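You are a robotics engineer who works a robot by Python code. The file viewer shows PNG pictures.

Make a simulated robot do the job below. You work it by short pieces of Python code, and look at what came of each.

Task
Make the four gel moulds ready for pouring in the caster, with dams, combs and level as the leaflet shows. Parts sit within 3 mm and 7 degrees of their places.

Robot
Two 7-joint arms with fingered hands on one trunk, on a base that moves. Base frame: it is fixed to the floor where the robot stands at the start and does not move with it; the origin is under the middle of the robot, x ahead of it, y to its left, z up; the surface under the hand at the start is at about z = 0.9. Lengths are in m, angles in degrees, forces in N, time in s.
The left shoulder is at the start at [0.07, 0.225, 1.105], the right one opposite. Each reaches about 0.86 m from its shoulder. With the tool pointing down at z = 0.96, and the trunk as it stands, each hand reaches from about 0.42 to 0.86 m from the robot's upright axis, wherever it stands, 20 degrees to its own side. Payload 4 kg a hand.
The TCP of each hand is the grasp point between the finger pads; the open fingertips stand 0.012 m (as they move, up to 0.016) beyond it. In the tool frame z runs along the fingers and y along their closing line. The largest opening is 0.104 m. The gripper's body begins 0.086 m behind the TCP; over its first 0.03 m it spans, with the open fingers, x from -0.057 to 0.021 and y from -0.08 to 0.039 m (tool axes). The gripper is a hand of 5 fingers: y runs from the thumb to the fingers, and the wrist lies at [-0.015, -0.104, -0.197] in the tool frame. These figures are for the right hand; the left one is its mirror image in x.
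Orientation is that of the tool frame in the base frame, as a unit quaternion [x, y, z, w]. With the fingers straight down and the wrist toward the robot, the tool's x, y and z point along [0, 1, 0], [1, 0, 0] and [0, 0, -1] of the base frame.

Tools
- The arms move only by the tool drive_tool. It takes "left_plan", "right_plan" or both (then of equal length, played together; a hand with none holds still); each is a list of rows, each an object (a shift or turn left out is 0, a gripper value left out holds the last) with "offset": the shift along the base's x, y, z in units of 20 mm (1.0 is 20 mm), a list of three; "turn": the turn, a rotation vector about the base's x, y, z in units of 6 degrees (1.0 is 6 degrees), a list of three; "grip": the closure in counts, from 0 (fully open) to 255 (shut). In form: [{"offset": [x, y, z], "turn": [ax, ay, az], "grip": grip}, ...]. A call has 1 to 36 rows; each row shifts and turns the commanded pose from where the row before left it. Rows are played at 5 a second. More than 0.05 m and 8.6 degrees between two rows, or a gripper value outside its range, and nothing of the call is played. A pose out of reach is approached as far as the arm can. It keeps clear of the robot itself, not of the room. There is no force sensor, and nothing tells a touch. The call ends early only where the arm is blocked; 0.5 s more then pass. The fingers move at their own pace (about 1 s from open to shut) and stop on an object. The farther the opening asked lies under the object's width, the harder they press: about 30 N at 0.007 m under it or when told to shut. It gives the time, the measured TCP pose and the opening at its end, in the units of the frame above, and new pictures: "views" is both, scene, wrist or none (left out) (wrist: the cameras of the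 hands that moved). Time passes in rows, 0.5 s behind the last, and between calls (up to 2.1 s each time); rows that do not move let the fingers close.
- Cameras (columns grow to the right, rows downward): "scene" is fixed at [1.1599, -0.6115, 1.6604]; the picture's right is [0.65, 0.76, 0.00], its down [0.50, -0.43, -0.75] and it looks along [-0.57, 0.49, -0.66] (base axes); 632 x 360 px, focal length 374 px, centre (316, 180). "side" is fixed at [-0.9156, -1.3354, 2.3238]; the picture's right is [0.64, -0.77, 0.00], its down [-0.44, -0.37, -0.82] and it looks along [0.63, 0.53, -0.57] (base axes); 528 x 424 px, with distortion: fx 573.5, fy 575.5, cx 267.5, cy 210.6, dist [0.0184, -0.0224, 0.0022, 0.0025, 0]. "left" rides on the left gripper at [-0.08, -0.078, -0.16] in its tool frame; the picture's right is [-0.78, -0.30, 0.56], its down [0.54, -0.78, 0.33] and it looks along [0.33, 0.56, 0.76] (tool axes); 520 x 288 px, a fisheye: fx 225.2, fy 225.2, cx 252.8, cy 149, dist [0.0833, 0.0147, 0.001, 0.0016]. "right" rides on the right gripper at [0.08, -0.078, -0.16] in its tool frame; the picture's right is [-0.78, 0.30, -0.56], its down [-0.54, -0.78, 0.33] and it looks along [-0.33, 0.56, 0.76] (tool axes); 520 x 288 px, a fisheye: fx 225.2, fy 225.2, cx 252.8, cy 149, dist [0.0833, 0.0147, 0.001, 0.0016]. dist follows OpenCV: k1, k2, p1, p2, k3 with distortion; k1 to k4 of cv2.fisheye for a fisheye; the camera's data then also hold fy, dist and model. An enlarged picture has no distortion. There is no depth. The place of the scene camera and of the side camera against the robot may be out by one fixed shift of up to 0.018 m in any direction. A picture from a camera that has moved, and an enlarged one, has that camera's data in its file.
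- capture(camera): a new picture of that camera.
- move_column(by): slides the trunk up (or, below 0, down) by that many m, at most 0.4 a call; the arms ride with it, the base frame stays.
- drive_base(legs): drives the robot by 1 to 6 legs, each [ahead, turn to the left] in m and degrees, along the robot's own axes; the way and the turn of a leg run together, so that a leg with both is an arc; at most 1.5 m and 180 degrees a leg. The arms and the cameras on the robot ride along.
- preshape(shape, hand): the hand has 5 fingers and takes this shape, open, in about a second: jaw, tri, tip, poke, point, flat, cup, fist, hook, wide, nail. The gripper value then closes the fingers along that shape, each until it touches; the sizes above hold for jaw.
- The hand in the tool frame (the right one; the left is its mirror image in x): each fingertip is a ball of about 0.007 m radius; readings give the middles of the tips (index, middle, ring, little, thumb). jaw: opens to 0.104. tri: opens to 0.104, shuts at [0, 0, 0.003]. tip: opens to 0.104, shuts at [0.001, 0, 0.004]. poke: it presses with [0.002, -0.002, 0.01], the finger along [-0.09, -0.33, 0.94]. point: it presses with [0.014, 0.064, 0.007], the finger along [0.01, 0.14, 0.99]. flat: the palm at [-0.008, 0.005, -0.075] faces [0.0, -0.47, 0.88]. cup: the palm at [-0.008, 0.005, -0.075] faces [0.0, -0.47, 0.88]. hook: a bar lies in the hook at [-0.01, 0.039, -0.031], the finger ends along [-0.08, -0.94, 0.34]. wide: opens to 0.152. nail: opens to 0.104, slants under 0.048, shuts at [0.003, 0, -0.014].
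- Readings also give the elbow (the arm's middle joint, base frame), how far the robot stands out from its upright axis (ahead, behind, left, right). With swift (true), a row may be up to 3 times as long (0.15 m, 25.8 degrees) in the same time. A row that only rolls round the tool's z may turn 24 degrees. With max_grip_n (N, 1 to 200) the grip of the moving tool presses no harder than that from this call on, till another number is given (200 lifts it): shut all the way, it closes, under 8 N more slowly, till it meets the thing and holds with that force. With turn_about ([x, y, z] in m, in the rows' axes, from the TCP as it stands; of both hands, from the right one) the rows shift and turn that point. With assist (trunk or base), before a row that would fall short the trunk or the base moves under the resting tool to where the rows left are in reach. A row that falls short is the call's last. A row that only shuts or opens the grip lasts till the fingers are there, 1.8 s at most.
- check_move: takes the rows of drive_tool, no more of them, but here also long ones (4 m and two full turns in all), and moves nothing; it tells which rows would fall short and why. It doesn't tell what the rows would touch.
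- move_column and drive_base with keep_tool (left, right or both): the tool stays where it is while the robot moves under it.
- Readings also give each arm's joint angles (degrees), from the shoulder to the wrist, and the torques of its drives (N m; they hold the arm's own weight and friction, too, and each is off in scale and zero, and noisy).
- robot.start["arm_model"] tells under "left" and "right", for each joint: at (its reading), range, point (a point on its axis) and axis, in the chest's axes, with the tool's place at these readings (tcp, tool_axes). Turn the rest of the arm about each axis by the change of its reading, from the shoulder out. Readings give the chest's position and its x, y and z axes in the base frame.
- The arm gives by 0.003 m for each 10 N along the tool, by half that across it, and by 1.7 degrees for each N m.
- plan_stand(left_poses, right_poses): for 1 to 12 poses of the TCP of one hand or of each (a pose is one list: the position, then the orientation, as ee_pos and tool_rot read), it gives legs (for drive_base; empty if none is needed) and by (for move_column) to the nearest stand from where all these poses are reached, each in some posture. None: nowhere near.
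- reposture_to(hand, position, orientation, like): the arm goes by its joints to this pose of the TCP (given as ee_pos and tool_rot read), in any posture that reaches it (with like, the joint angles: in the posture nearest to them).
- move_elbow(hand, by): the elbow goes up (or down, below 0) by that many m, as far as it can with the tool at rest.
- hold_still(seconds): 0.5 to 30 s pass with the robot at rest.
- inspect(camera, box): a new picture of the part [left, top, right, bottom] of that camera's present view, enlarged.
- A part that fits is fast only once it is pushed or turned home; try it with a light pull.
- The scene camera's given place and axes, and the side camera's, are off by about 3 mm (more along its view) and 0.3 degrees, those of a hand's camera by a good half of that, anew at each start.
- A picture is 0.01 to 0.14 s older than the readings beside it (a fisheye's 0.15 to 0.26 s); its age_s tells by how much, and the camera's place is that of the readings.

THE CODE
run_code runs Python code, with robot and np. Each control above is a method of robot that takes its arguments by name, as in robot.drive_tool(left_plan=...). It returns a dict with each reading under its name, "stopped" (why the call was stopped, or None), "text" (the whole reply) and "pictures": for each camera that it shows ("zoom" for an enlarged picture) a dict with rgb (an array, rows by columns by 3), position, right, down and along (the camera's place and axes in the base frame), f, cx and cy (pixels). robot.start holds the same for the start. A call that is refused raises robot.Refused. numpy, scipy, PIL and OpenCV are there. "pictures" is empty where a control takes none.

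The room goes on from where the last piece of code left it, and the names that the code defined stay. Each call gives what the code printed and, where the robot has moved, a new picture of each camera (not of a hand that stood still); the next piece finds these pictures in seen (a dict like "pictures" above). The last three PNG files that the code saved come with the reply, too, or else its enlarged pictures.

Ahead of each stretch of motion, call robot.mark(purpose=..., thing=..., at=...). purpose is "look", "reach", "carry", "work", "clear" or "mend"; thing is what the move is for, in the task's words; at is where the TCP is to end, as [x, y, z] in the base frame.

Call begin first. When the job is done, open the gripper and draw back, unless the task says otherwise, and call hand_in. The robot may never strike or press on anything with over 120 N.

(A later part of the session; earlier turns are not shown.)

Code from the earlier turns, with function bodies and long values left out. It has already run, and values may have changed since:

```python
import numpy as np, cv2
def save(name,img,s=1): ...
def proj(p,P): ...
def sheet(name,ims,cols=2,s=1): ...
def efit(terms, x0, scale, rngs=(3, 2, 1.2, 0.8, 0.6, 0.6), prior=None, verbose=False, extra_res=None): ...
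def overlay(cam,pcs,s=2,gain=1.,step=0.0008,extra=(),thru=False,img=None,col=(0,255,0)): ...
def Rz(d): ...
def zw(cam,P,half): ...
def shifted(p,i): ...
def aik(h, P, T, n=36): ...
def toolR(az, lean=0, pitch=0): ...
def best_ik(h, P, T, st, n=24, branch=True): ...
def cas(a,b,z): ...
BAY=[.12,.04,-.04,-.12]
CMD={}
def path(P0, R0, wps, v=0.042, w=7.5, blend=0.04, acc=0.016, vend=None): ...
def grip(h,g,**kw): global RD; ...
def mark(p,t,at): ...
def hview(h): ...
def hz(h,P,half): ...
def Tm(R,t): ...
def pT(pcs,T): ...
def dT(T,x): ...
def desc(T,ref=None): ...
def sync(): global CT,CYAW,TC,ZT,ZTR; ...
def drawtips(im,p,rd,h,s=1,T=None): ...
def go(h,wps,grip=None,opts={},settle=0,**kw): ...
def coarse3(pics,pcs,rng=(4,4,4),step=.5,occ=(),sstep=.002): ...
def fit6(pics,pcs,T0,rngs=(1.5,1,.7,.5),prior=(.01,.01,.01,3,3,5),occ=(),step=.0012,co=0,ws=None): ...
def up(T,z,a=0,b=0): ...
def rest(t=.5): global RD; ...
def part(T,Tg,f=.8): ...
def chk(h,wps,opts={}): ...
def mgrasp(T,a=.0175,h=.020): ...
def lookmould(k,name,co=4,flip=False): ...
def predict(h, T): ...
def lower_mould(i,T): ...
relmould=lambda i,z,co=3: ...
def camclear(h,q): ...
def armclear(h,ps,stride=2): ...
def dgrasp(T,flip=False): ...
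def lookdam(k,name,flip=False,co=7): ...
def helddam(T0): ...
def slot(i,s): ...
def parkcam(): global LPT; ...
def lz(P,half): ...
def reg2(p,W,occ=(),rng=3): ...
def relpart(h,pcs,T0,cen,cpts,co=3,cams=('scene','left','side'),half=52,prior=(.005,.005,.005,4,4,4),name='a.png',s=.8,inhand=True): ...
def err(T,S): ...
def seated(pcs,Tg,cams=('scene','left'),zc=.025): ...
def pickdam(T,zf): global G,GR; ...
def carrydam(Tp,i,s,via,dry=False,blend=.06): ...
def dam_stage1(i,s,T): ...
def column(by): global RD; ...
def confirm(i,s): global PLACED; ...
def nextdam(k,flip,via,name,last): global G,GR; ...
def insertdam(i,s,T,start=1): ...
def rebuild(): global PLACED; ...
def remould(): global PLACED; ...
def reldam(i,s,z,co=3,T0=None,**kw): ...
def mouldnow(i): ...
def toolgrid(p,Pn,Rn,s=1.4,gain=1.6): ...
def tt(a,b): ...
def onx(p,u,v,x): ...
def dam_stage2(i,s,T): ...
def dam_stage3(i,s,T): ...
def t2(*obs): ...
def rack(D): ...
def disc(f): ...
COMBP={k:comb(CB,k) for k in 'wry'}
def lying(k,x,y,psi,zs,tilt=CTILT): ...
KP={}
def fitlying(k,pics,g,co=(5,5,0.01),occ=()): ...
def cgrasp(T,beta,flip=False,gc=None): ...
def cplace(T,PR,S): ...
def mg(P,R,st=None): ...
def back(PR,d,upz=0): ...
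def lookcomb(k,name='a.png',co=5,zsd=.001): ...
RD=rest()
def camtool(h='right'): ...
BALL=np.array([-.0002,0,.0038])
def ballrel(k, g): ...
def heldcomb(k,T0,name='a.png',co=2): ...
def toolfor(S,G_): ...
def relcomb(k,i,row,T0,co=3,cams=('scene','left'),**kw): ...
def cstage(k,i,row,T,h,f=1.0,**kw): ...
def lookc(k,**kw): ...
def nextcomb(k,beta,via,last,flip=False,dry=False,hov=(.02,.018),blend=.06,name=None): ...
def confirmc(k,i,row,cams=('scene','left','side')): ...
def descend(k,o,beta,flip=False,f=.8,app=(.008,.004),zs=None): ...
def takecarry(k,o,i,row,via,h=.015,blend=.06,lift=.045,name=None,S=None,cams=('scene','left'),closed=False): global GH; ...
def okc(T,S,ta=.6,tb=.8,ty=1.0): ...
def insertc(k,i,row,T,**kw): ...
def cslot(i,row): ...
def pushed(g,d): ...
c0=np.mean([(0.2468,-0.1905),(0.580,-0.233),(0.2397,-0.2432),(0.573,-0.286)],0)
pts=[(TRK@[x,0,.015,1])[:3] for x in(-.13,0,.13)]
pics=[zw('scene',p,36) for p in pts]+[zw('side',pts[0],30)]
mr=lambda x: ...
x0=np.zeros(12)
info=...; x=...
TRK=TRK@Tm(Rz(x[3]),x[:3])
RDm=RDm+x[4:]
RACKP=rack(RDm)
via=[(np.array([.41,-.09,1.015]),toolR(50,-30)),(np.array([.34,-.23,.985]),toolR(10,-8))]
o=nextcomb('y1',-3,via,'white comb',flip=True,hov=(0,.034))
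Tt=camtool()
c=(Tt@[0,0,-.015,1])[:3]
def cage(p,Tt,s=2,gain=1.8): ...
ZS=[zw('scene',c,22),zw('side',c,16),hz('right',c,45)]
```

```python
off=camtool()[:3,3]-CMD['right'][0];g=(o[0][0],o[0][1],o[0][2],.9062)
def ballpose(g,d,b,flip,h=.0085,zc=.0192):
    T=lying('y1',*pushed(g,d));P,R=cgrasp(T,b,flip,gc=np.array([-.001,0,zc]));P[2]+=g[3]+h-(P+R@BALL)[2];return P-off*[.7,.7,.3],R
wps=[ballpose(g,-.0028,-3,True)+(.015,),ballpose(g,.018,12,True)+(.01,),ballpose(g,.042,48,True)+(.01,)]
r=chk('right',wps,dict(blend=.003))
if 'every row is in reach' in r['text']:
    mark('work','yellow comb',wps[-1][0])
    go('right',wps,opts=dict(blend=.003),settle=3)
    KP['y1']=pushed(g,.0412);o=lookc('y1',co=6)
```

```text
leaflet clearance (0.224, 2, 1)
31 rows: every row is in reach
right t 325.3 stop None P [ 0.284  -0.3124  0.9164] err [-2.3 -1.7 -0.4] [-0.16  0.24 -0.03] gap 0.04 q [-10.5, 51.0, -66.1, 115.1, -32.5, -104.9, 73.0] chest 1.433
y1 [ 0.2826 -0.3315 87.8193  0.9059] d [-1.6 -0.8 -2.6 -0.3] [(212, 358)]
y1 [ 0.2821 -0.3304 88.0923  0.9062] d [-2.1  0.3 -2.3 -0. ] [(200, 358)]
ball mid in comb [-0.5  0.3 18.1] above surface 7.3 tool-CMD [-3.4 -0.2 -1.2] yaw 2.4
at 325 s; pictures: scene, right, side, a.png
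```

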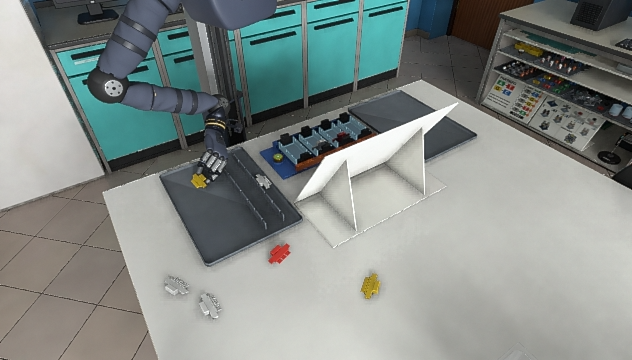

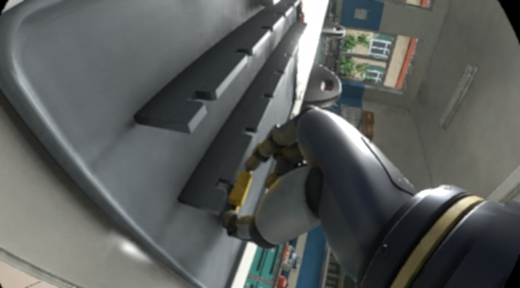

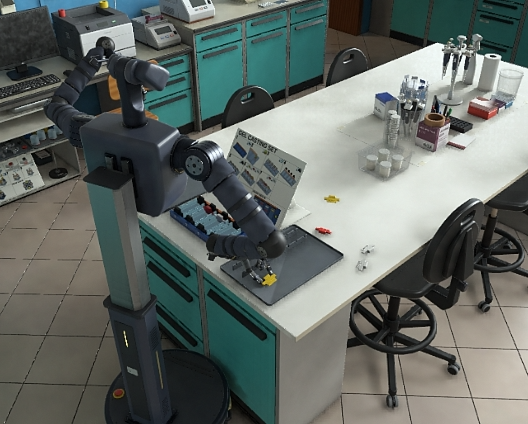

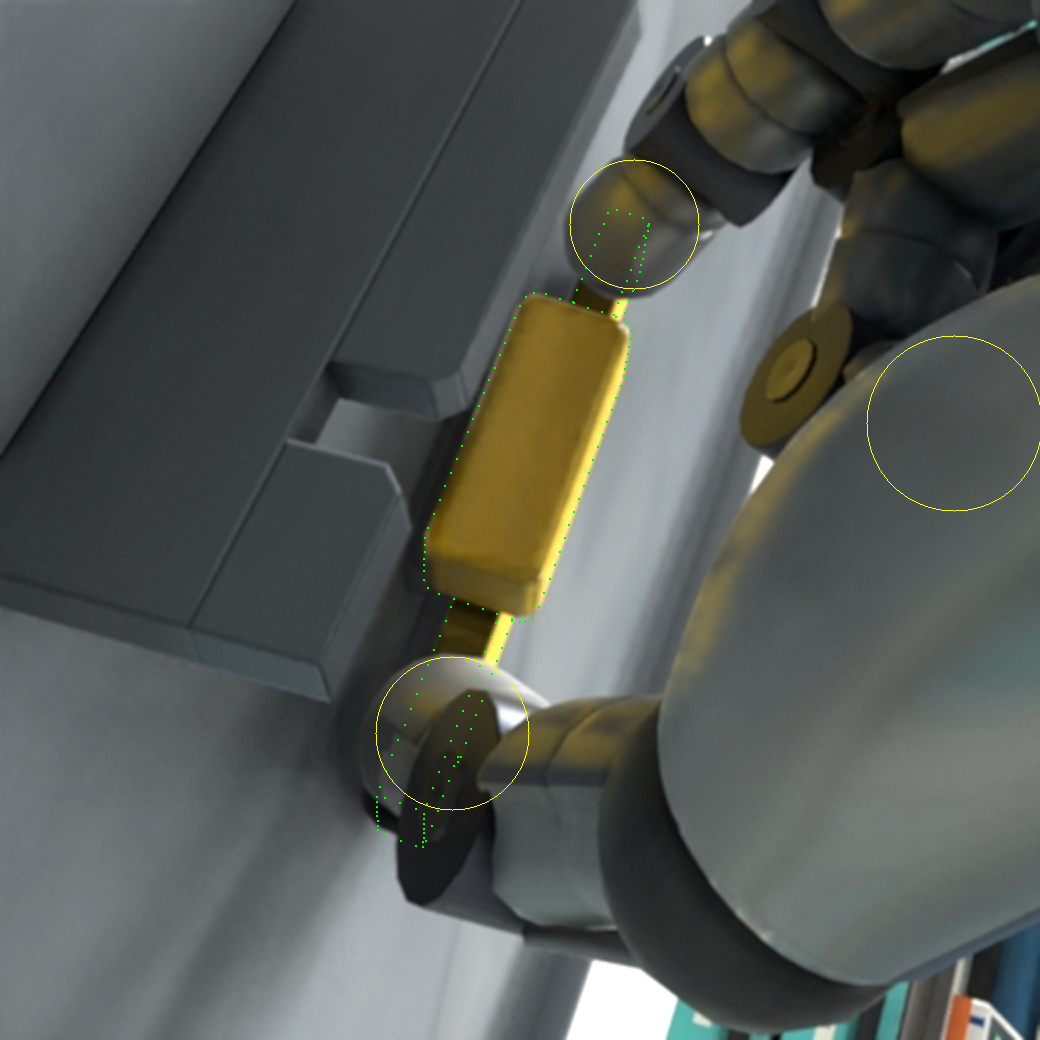

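```python
def heldfix(k,T0,cams=('scene','side'),name='b.png'):
    # held comb from the hand camera and the fixed ones (each with a free shift)
    hview('right');pcs=COMBP[k[0]];c=(T0@[0,0,.005,1])[:3];hp=hz('right',c,50)
    fp=[zw(cm_,c,22 if cm_=='scene' else 17) for cm_ in cams]
    mp=lambda x:pT(pcs,dT(T0,x));terms=[dict(pic=hp,model=mp,step=.0007)];x0=np.zeros(6+2*len(fp))
    for j,p in enumerate(fp):
        terms.append(dict(pic=p,model=mp,cam=shifted(p,6+2*j),step=.0008))
    x,info=efit(terms,x0,[.001]*3+[1]*3+[.001]*(2*len(fp)),rngs=(3,2.2,1.5,1,.7,.5),prior=[.003]*3+[4]*3+[.0015]*(2*len(fp)))
    T=dT(T0,x);G_=np.linalg.inv(camtool())@T
    print('held',desc(T,T0),[(a,b) for a,b,c in info],np.round(x[6:]*1e3,1),'ball in comb',np.round((np.linalg.inv(G_)@np.r_[BALL,1])[:3]*1e3,1))
    sheet(name,[overlay(hp,pT(pcs,T),1,1.2,step=.0015)]+[overlay(t['cam'](x),pT(pcs,T),1,1.3,step=.0015) for t in terms[1:]],3,1)
    return G_
G0=heldfix('y1',lying('y1',*o[0]),name='c.png');Tq=camtool()@G0
b=(np.linalg.inv(G0)@np.r_[BALL,1])[:3]
if abs(b[0]+.001)<.002 and abs(b[2]-.0185)<.002:
    mark('reach','yellow comb',CMD['right'][0]);grip('right',255,max_grip_n=12);rest();GH=heldfix('y1',Tq)
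```

```text
held ([0.87, -1.89, -2.67], [-2.04, -0.47, 0.39]) [(162, 357), (540, 613), (496, 558)] [-0.7 -0.8 -0.9  1. ] ball in comb [-1.2  1.5 20.8]
at 325 s; pictures: c.png
```

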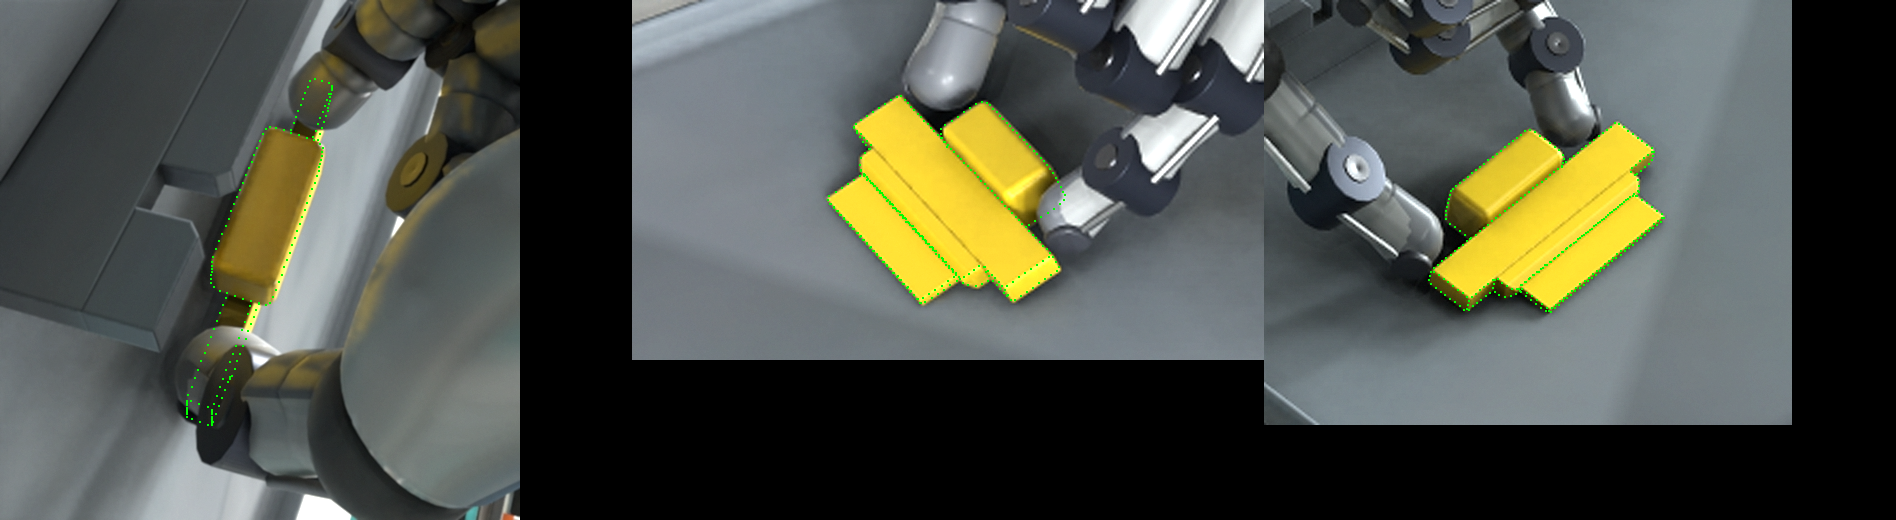

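```python
ims=[];pcs=COMBP['y'];c=(Tq@[0,0,.015,1])[:3]
for cm_,hf in(('scene',15),('side',12)):
    p=zw(cm_,c,hf);T1,info,cov=fit6([p],pcs,Tq,step=.0008,co=3,prior=(.002,.002,.002,2,2,2))
    im=cv2.resize(np.clip(p['rgb']*1.3,0,255).astype(np.uint8),None,fx=2,fy=2,interpolation=cv2.INTER_CUBIC)
    for y in(-.0275,.029):
        Q=(T1@[-.001,y,.0192,1])[:3];u,v=proj(p,Q)*2;cv2.circle(im,(int(u),int(v)),int(2*p['f']*.007/((Q-p['position'])@p['along'])),(0,255,0),1)
    ims.append(im)
sheet('a.png',ims,1,1);print(RD['right_fingertips'])
```

```text
[[-0.0003, 0.0278, 0.0033], [-0.0087, -0.0041, -0.0476], [-0.0247, -0.0073, -0.0548], [-0.0369, -0.0084, -0.0622], [-0.0003, -0.029, 0.0025]]
at 325 s; pictures: a.png
```

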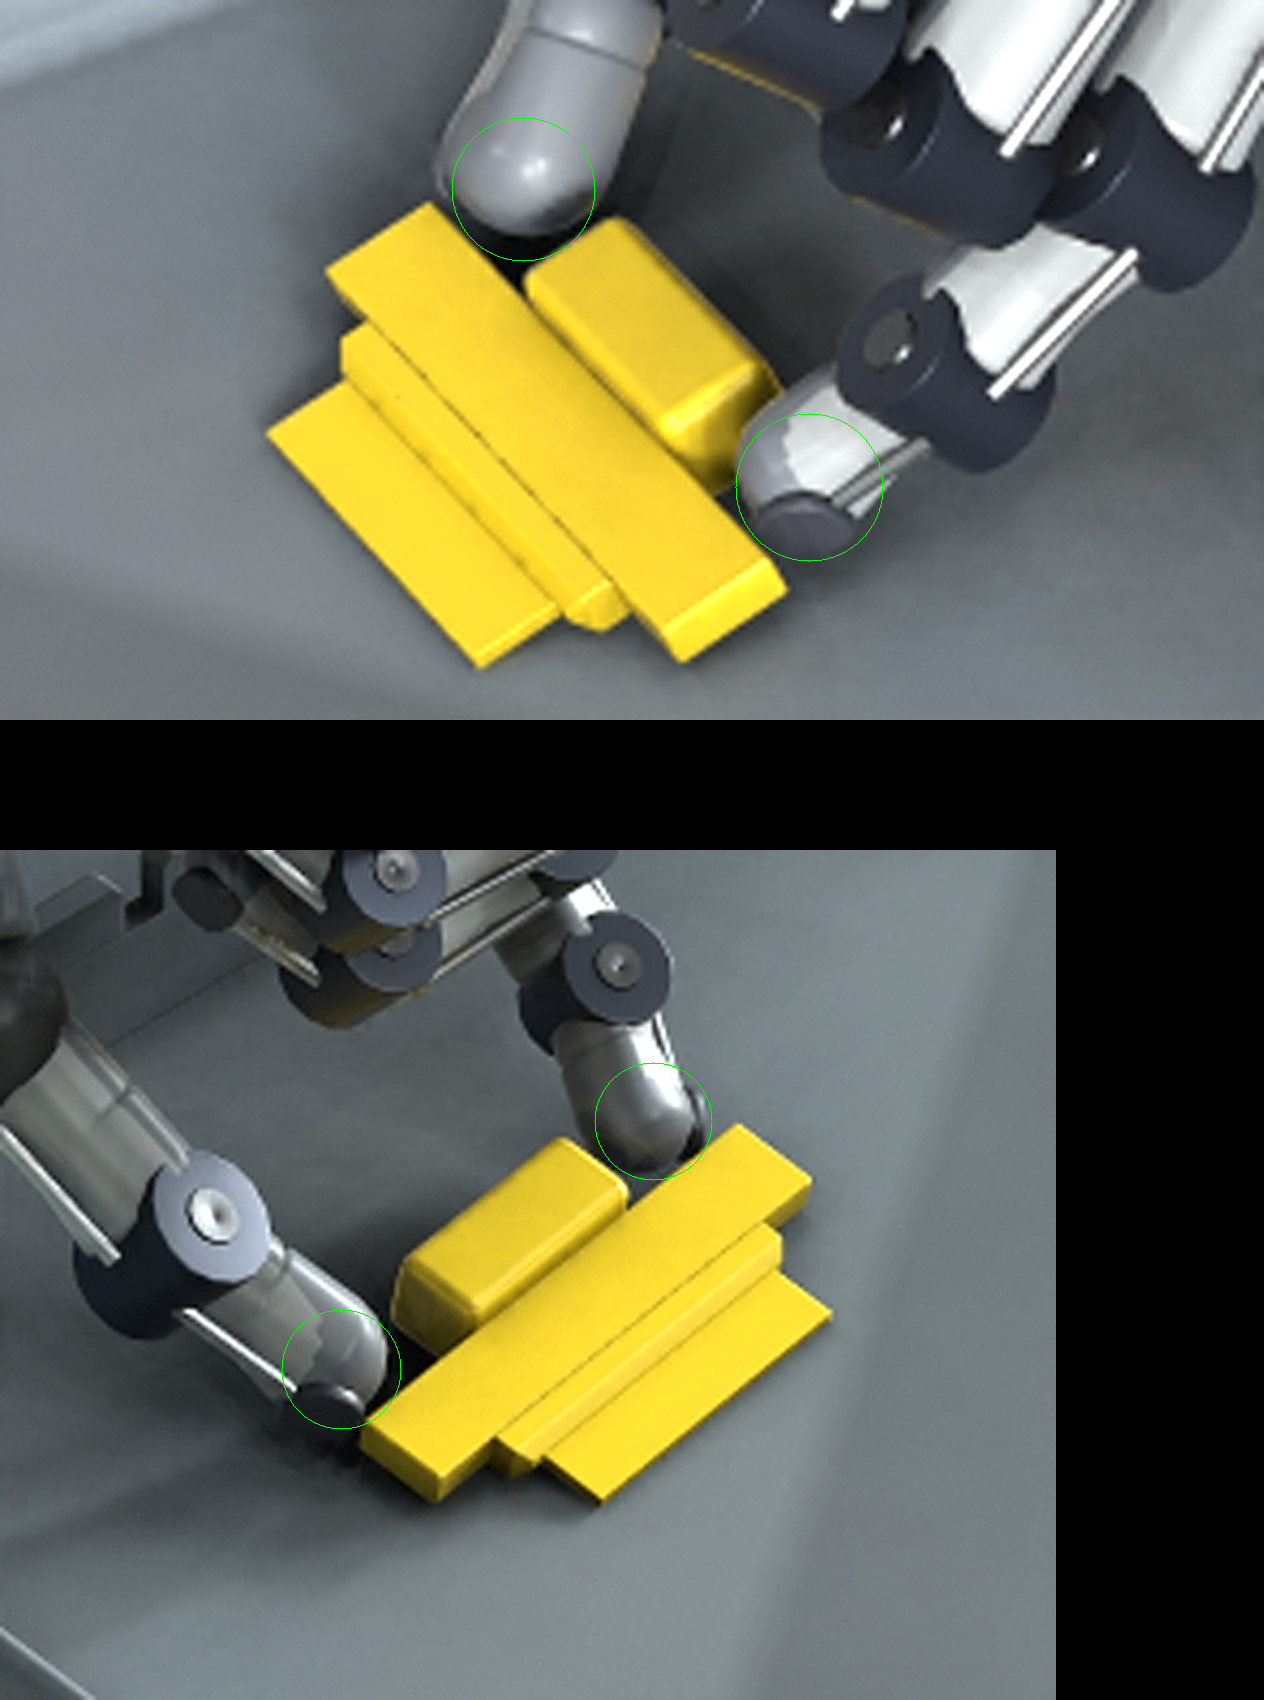

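```python
mark('reach','yellow comb',CMD['right'][0]);grip('right',255,max_grip_n=12);rest();GH=heldfix('y1',Tq)
S=cslot(3,6);P0_,R0_=CMD['right']
via=[(np.array([.35,-.25,1.0]),toolR(22,-25)),(np.array([.41,-.12,1.03]),toolR(62,10))]
wps=[(P0_+[0,-.005,.04],R0_,.025)]+via+[toolfor(up(S,.06),GH),toolfor(up(S,.026),GH)+(.018,)]
r=chk('right',wps,dict(blend=.06));print(wps[-1])
```

```text
right t 326.0 stop None P [ 0.284  -0.3126  0.9163] err [-2.3 -1.9 -0.5] [-0.16  0.24 -0.03] gap 0.028 q [-10.5, 51.1, -66.1, 115.1, -32.5, -104.9, 73.1] chest 1.433
[[-0.8, 21.7, 3.8], [-8.7, -4.1, -47.6], [-24.7, -7.3, -54.8], [-36.9, -8.4, -62.2], [0.1, -22.4, 2.9]]
held ([-0.29, 0.44, -1.01], [-1.74, 1.13, 0.81]) [(146, 357), (507, 559), (486, 558)] [-0.3  0.4  0.4  0.5] ball in comb [-1.3  0.4 21.6]
leaflet clearance (0.1, 19, 8)
20 rows: every row is in reach
(array([ 0.4119, -0.0365,  0.9828]), array([[-0.8436,  0.1374, -0.5191],
       [ 0.1285,  0.9903,  0.0532],
       [ 0.5214, -0.0218, -0.8531]]), 0.018)
at 327 s; pictures: scene, right, side, b.png
```

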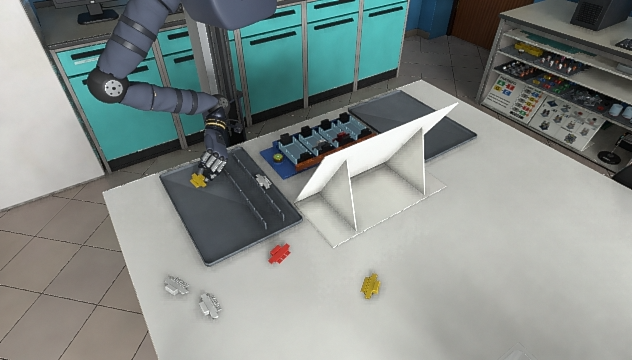

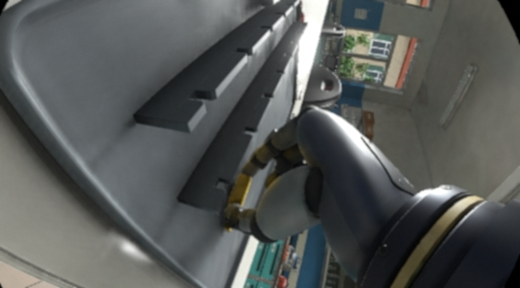

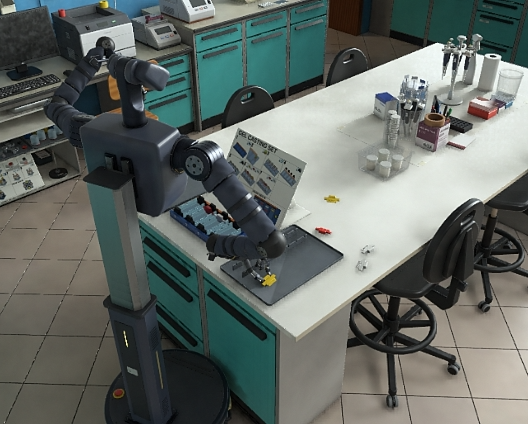

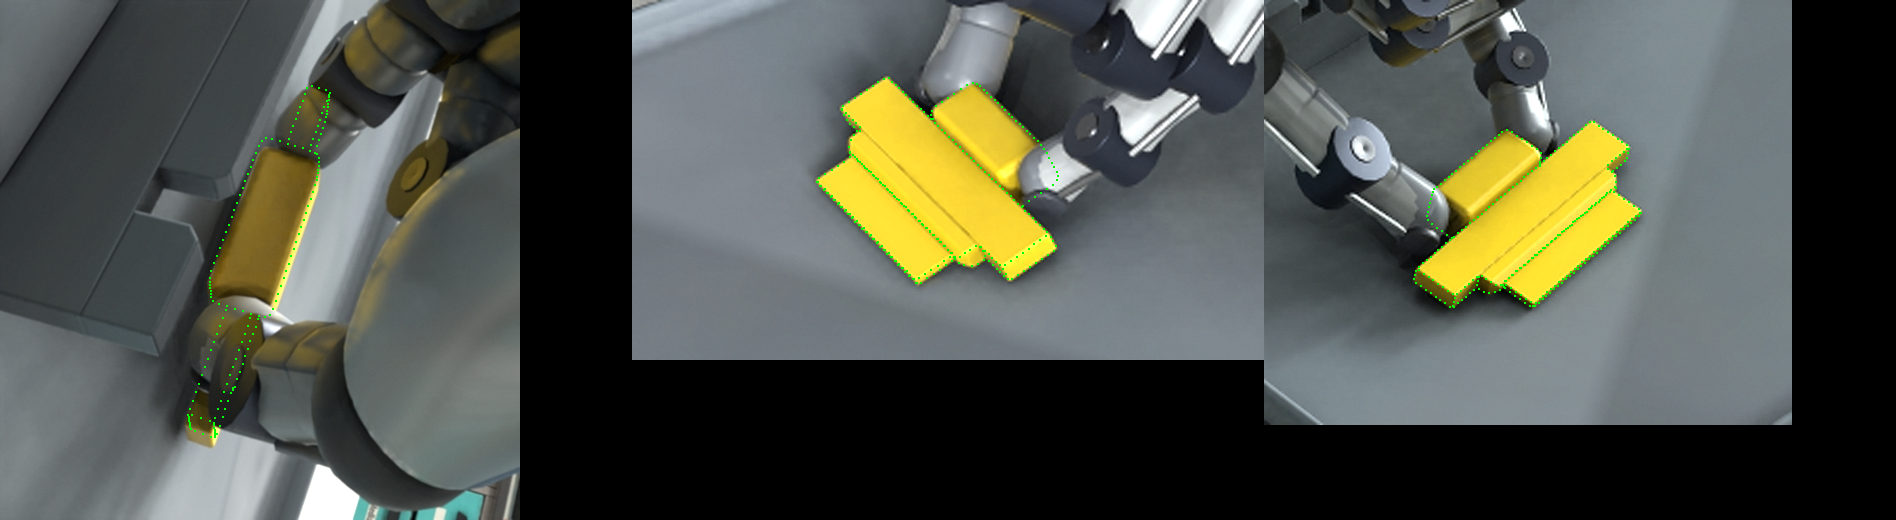

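```python
ps=path(*CMD['right'],wps,blend=.06);print(armclear('right',ps))
P,R=toolfor(S,GH);Rb=Rz(15);c=np.array([0,0,1.433]);r=aik('right',Rb.T@(P-c),Rb.T@R,24)
for a in r:
    if a[0]>5 and a[1][5]<0: print(round(a[0]),np.round(a[1]).astype(int).tolist(),np.round(Rb@a[2]+c,2),np.round(Rb@a[3]+c,2))
```

```text
forearm clearance 0.093
None
7 [10, 1, 8, 85, 45, -108, -54] [ 0.2  -0.19  1.11] [ 0.51 -0.15  1.12]
12 [73, 42, -124, 85, 152, -35, -65] [ 0.41 -0.34  1.35] [ 0.51 -0.15  1.12]
33 [60, 46, -104, 85, 131, -42, -52] [ 0.38 -0.36  1.31] [ 0.51 -0.15  1.12]
49 [46, 47, -83, 85, 115, -50, -44] [ 0.35 -0.37  1.27] [ 0.51 -0.15  1.12]
55 [33, 44, -62, 85, 102, -60, -40] [ 0.32 -0.37  1.23] [ 0.51 -0.15  1.12]
45 [23, 38, -44, 85, 90, -70, -39] [ 0.29 -0.35  1.19] [ 0.51 -0.15  1.12]
34 [16, 30, -28, 85, 80, -81, -40] [ 0.26 -0.33  1.16] [ 0.51 -0.15  1.12]
24 [12, 21, -15, 85, 69, -91, -43] [ 0.23 -0.29  1.13] [ 0.51 -0.15  1.12]
15 [10, 11, -3, 85, 58, -100, -48] [ 0.21 -0.24  1.12] [ 0.51 -0.15  1.12]
at 327 s; pictures: none, as the robot has not moved
```

```python
mark('carry','yellow comb',toolfor(S,GH)[0])
go('right',wps,opts=dict(blend=.06),settle=3)
hview('right');T0=camtool()@GH;print(desc(T0,S))
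cen=(T0@[0,0,0,1])[:3];hview('left')
pics=[hz('right',cen,60),zw('scene',cen,30),zw('side',cen,24),lz(cen,22)]
sheet('c.png',[overlay(p,pT(COMBP['y'],T0),1,1.3,step=.002) for p in pics],2,1.3)
```

```text
right t 331.3 stop None P [ 0.4103 -0.0374  0.9832] err [-1.6 -0.9  0.4] [ 0.18 -0.37 -0.02] gap 0.0251 q [36.1, 47.3, -64.7, 89.8, 103.5, -58.9, -37.5] chest 1.4327
([2.15, -0.9, 27.85], [-0.35, 0.31, 0.15])
at 331 s; pictures: scene, right, side, c.png
```

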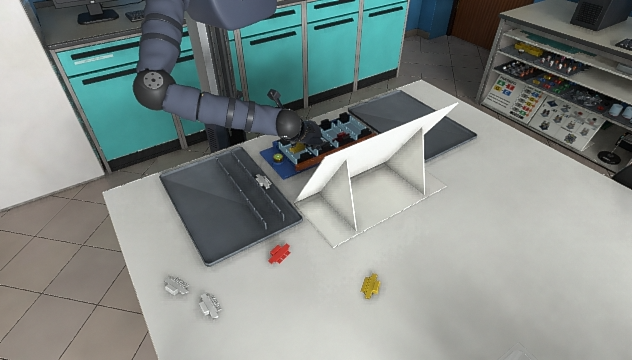

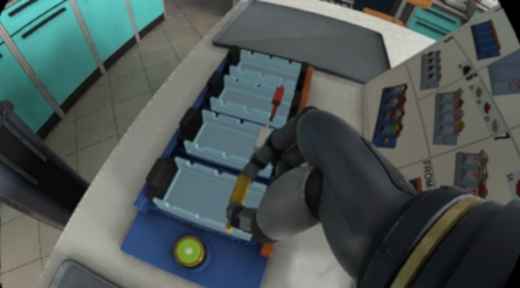

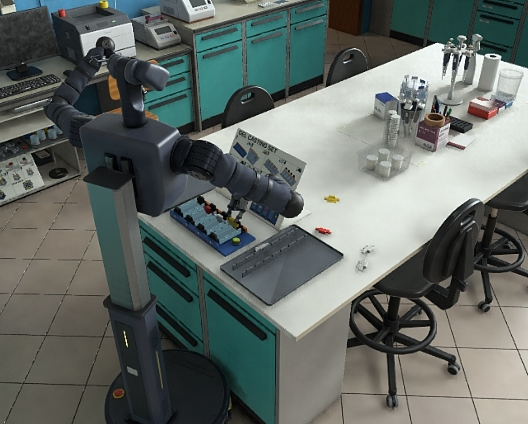

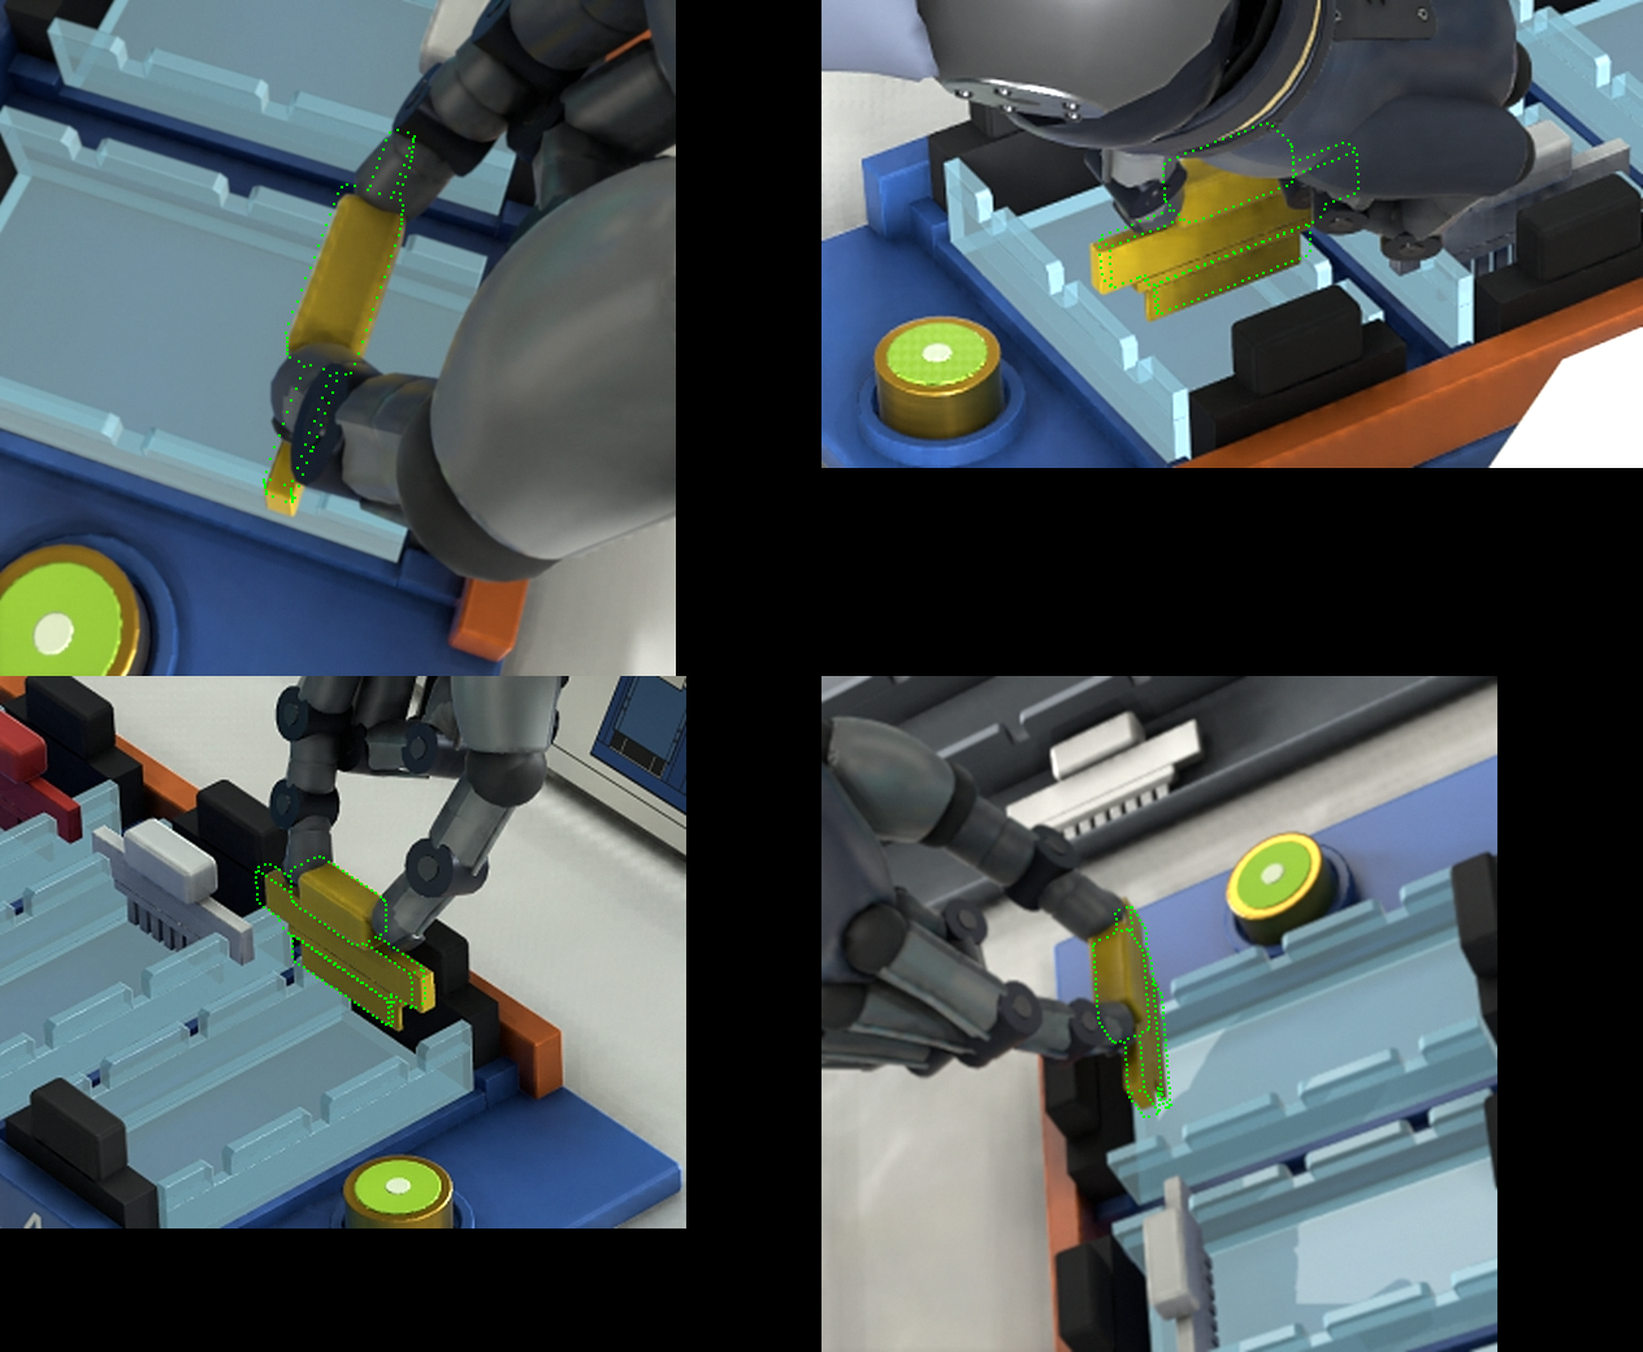

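```python
T=relcomb('y1',3,6,T0,co=4,cams=('scene','left','side'))
```

```text
cam off [-0.59, 1.15, -1.0] part inliers [(205, 358), (371, 520), (220, 440), (412, 510)] static 3138 sd [0.04 0.07 0.06 0.14 0.15 0.09]
ERR [ 1.22  2.28 27.87] [0.33 0.51 0.26]
at 331 s; pictures: a.png
```

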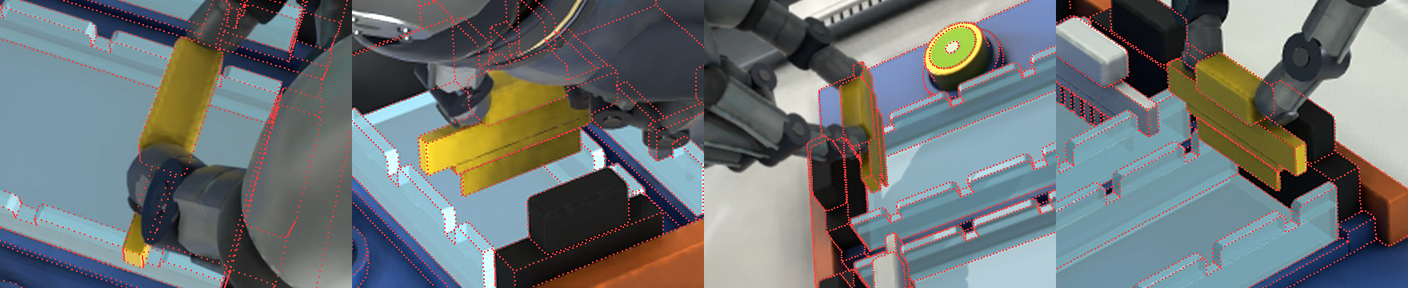

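```python
C3=dict(cams=('scene','left','side'))
T=cstage('y1',3,6,T,.011,**C3)
c=cas(.06,BAY[3]+.01,.055)
sheet('c.png',[np.clip(p['rgb']*1.6,0,255).astype(np.uint8) for p in(zw('side',c,18),lz(c,16),zw('scene',c,26))],2,1.3)
```

```text
right t 332.6 stop None P [ 0.4134 -0.0371  0.9662] err [-0.2 -2.5  0.3] [ 0.17 -0.5   0.24] gap 0.0251 q [35.0, 45.5, -64.6, 86.2, 104.0, -58.8, -40.3] chest 1.4327
cam off [0.62, -0.44, -3.31] part inliers [(201, 358), (296, 466), (256, 427), (380, 483)] static 3168 sd [0.04 0.08 0.06 0.15 0.15 0.09]
ERR [ 0.53  0.68 10.65] [0.31 0.11 0.13]
at 333 s; pictures: scene, right, side, a.png, c.png
```

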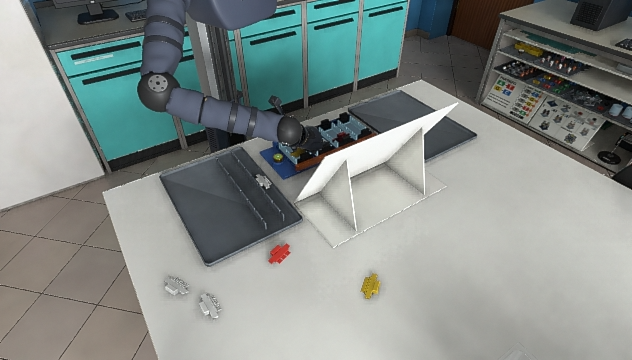

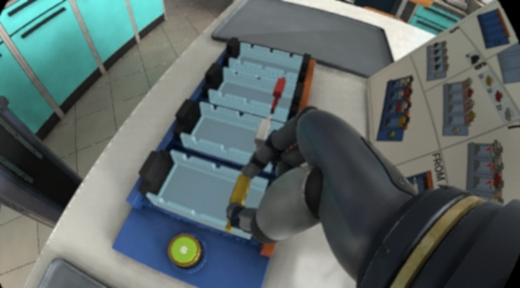

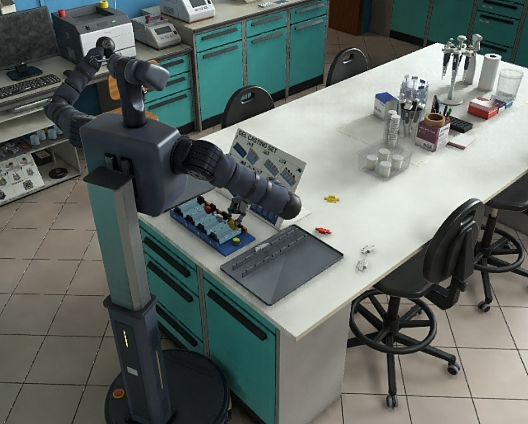

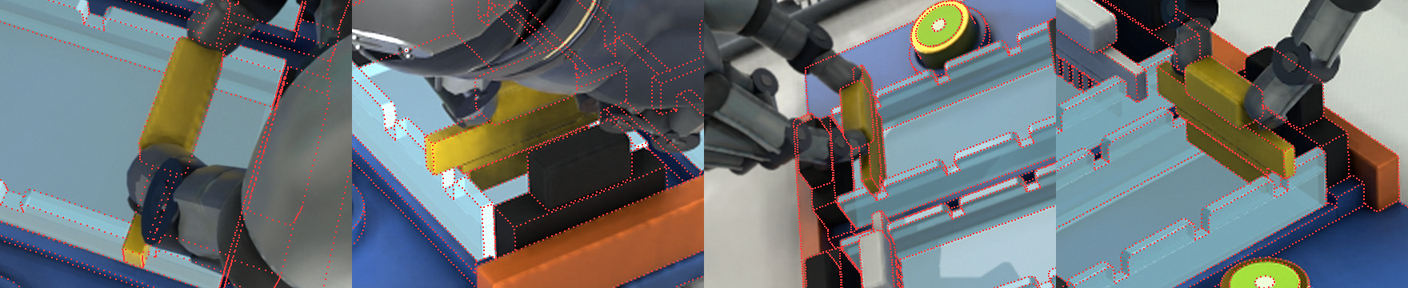

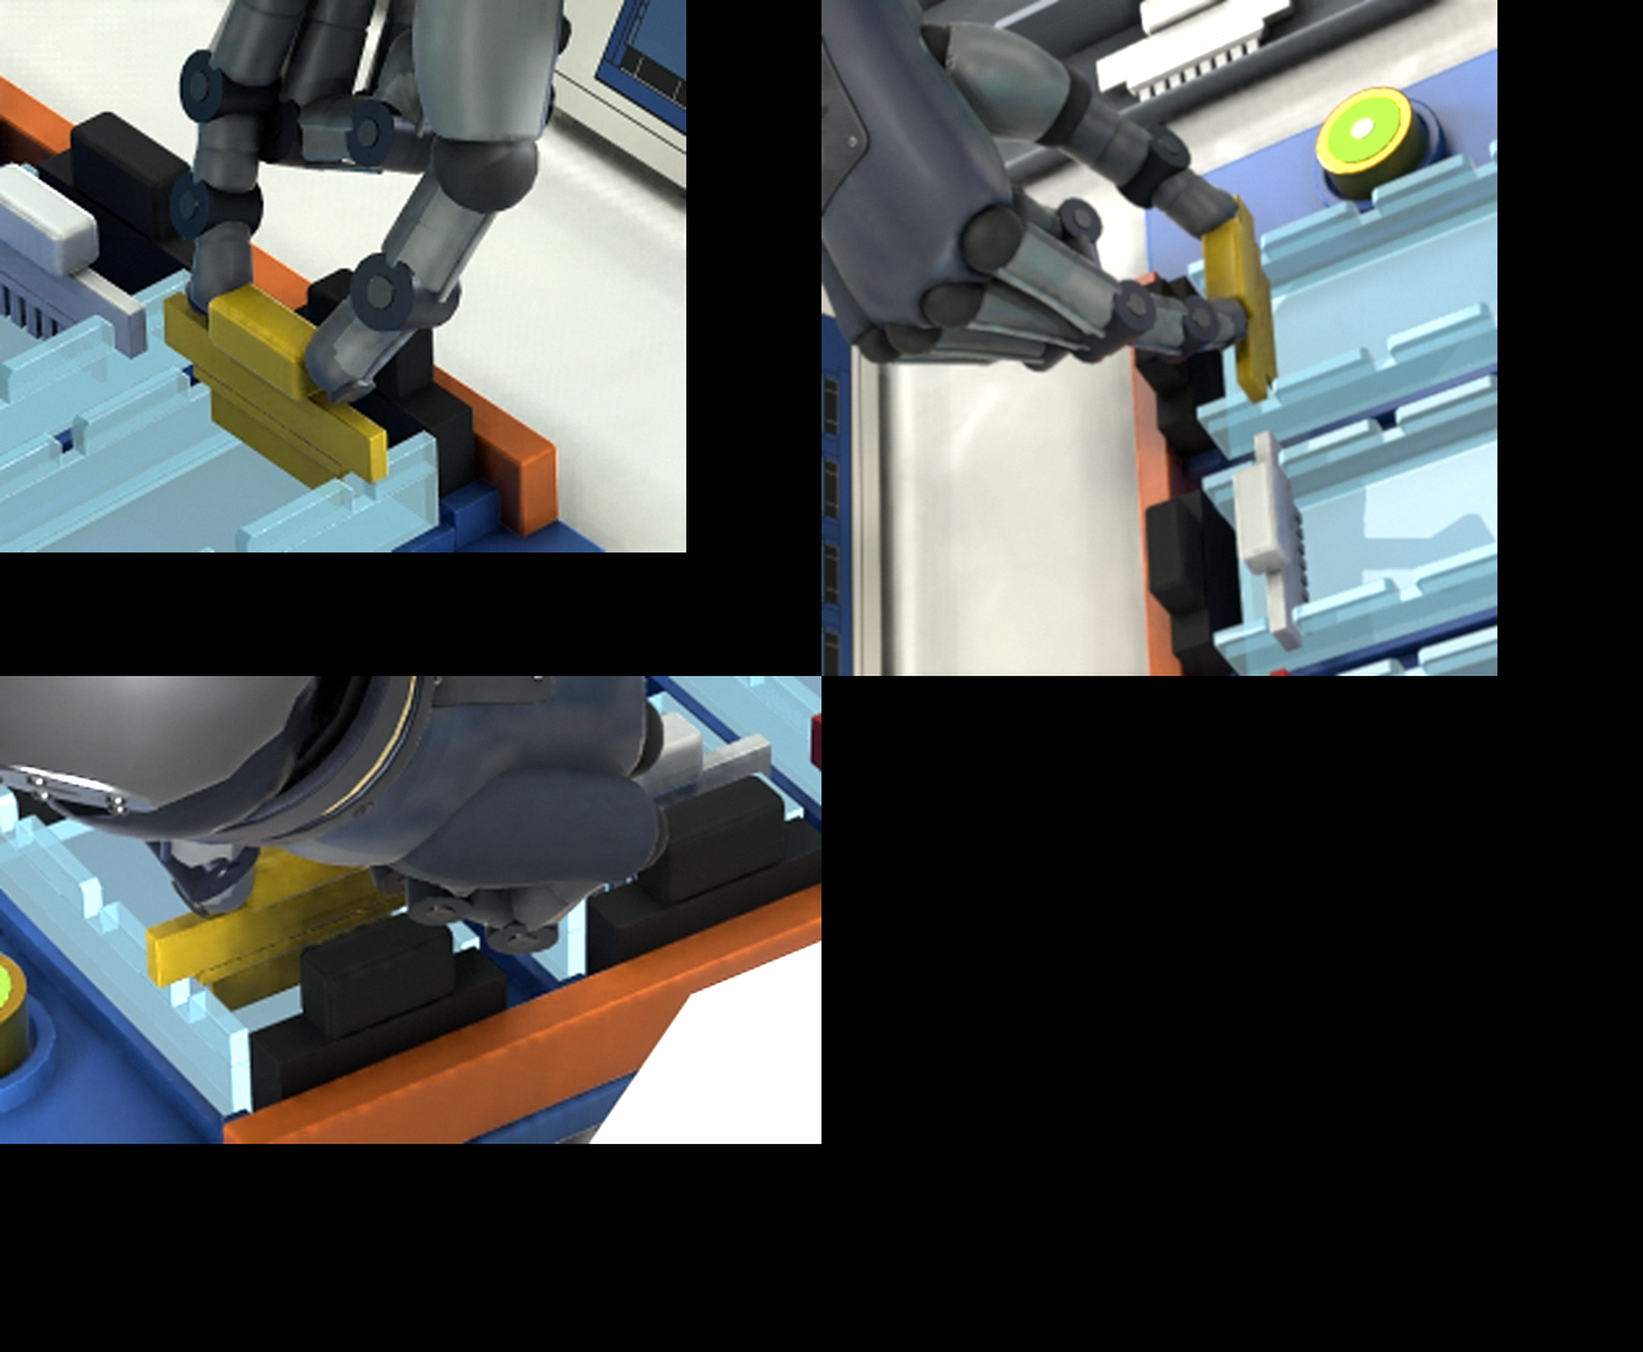

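```python
T=cstage('y1',3,6,T,.0007,f=1.0,**C3)
```

```text
right t 333.7 stop None P [ 0.4119 -0.0368  0.9556] err [-2.4 -2.7 -0.4] [ 0.25 -0.01  0.38] gap 0.0251 q [34.3, 44.3, -64.4, 83.9, 104.6, -58.9, -42.3] chest 1.4327
cam off [0.35, -0.53, -0.54] part inliers [(221, 358), (196, 327), (236, 373), (325, 412)] static 3040 sd [0.05 0.08 0.07 0.18 0.17 0.1 ]
ERR [0.16 0.08 0.38] [ 0.15 -0.28  0.17]
at 334 s; pictures: scene, right, side, a.png
```

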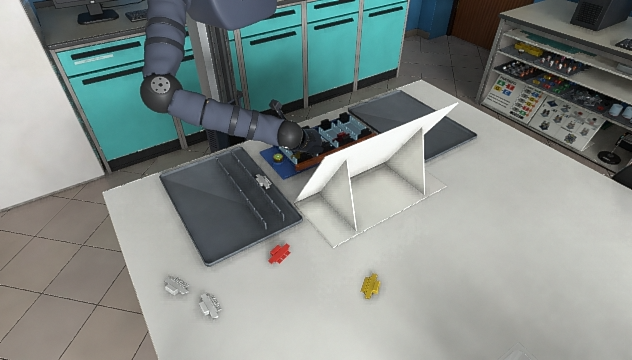

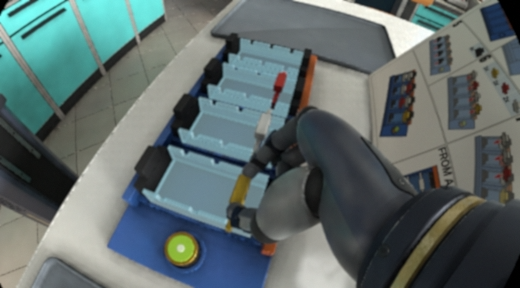

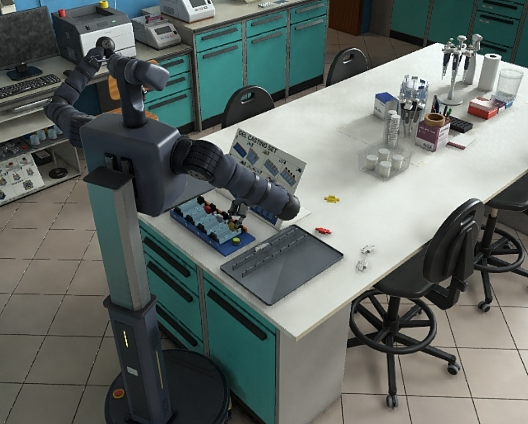

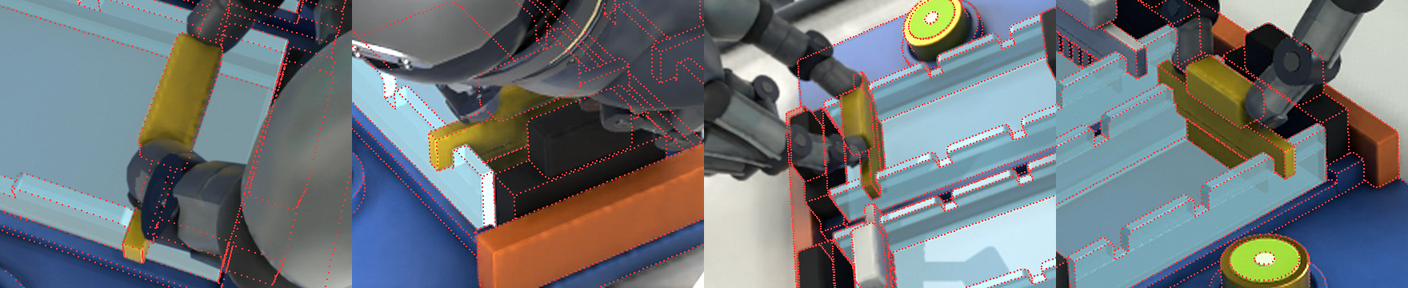

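```python
for k in('w3','w4'):
  for b in(22,26,30,34):
    PR=cgrasp(lying(k,*KP[k]),b);H=back(PR,.02,.018)
    print(k,b,[(mg(*PR,[0,0,15,cz])[0],mg(*H,[0,0,15,cz])[0]) for cz in(1.1,1.15,1.2,1.25,1.3,1.35)])
print(RD['trunk travel left (down, up)'],RD['stands out'],RD['left_joint angles'],CMD['left'])
for cz in(1.1,1.15,1.2,1.25,1.3): print(cz,best_ik('left',*CMD['left'],[0,0,15,cz],branch=False))
```

```text
w3 22 [(34, 30), (36, 33), (36, 35), (28, 30), (-99, 16), (-99, -99)]
w3 26 [(31, 29), (32, 28), (27, 24), (-99, -99), (-99, -99), (-99, -99)]
w3 30 [(26, -99), (22, -99), (-99, -99), (-99, -99), (-99, -99), (-99, -99)]
w3 34 [(-99, -99), (-99, -99), (-99, -99), (-99, -99), (-99, -99), (-99, -99)]
w4 22 [(49, 47), (48, 47), (44, 45), (38, 40), (27, 33), (-99, 15)]
w4 26 [(46, 42), (44, 42), (39, 40), (32, 34), (14, 23), (-99, -99)]
w4 30 [(41, 38), (39, 37), (34, 33), (23, 26), (-99, -99), (-99, -99)]
w4 34 [(37, 32), (33, 30), (26, 25), (-99, -99), (-99, -99), (-99, -99)]
[-0.927, 0.013] [0.535, 0.27, 0.582, 0.52] [70.1, 61.5, -37.0, 88.7, 114.0, -107.0, -54.8] (array([0.3654, 0.4499, 1.3635]), array([[ 0.9659,  0.2588,  0.    ],
       [ 0.2588, -0.9659,  0.    ],
       [ 0.    ,  0.    , -1.    ]]))
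1.1 (-99, None)
1.15 (np.float64(-5.056399957865835), array([-30.7335, 149.2279,  34.3898,  34.1822,  -6.2012, 120.0564, 102.6149]))
1.2 (np.float64(4.901078143853908), array([-30.7142, 137.9696,  47.2272,  52.4874, -19.1374, 110.0989, 107.9989]))
1.25 (np.float64(12.89934778784999), array([-29.5535, 132.181 ,  44.5572,  64.5025, -21.2952, 102.1007, 107.324 ]))
1.3 (np.float64(19.61384738730601), array([-29.8186, 127.3862,  42.3954,  73.5491, -23.9597,  95.3416, 106.3435]))
at 334 s; pictures: none, as the robot has not moved
```

```python
DZ=1.2-RD['chest position'][2]
P0_,R0_=CMD['right'];PR=cgrasp(lying('w3',*KP['w3']),24);H=back(PR,.012,.028)
wps=[(P0_+[0,0,.055],R0_,.025),(np.array([.46,-.24,1.1]),toolR(55,28)),(H[0]-[0,0,DZ],H[1])]
r=chk('right',wps,dict(blend=.08));armclear('right',path(*CMD['right'],wps,blend=.08))
if 'every row is in reach' in r['text']:
    mark('clear','yellow comb',P0_+[0,0,.055]);grip('right',155)
    mark('reach','white comb',PR[0]);go('right',wps,opts=dict(blend=.08))
    if not RD['stopped']:
        column(DZ);rest();o=lookc('w3');parkcam();confirmc('y1',3,6)
```

```text
leaflet clearance (0.09, 0, 8)
18 rows: every row is in reach
forearm clearance 0.083
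right t 335.2 stop None P [ 0.4121 -0.037   0.9556] err [-2.2 -2.9 -0.4] [ 0.02 -0.21  0.44] gap 0.0406 q [34.3, 44.3, -64.4, 83.9, 104.6, -58.9, -42.3] chest 1.4327
[[-0.1, 27.5, 4.4], [-8.4, -3.8, -47.5], [-25.0, -6.9, -57.0], [-35.3, -8.3, -63.4], [-0.2, -28.0, 2.8]]
right t 339.3 stop None P [ 0.5857 -0.5618  1.1823] err [ 0.  -1.6 -3.1] [-0.19 -0.21  0.27] gap 0.04 q [41.1, 79.4, -39.0, 34.2, 126.6, -78.9, -49.4] chest 1.433
None [0.0003, 0.0005, 1.1977] [0.5849, -0.5607, 0.9515]
right t 342.6 stop None P [ 0.5849 -0.5607  0.9515] err [-0.8 -0.5 -1.2] [-0.19 -0.24  0.43] gap 0.04 q [44.5, 80.1, -45.2, 34.5, 129.5, -78.1, -49.7] chest 1.1977
w3 [  0.578   -0.5376 -72.8372   0.9005] d [-0.4 -1.2  0.2 -1.7] [(629, 866)]
w3 [  0.5775  -0.5379 -72.9575   0.9021] d [-0.9 -1.5  0.1 -0. ] [(653, 866)]
ball mid in comb [-37.9  -0.1  29.1] above surface 46.2 tool-CMD [-1.1  1.  -2.5] yaw -0.4
parked cam ([-0.04, 1.31, 1.21], [-0.02, -0.22, 0.03]) [(1069, 1349, 0.19), (1428, 1834, 0.16), (1041, 1465, 0.18)]
seated ([0.11, 0.45, 0.23], [0.12, -0.12, 0.21]) [(311, 326), (261, 345), (24, 410)]
at 343 s; pictures: scene, right, left, side, a.png
```

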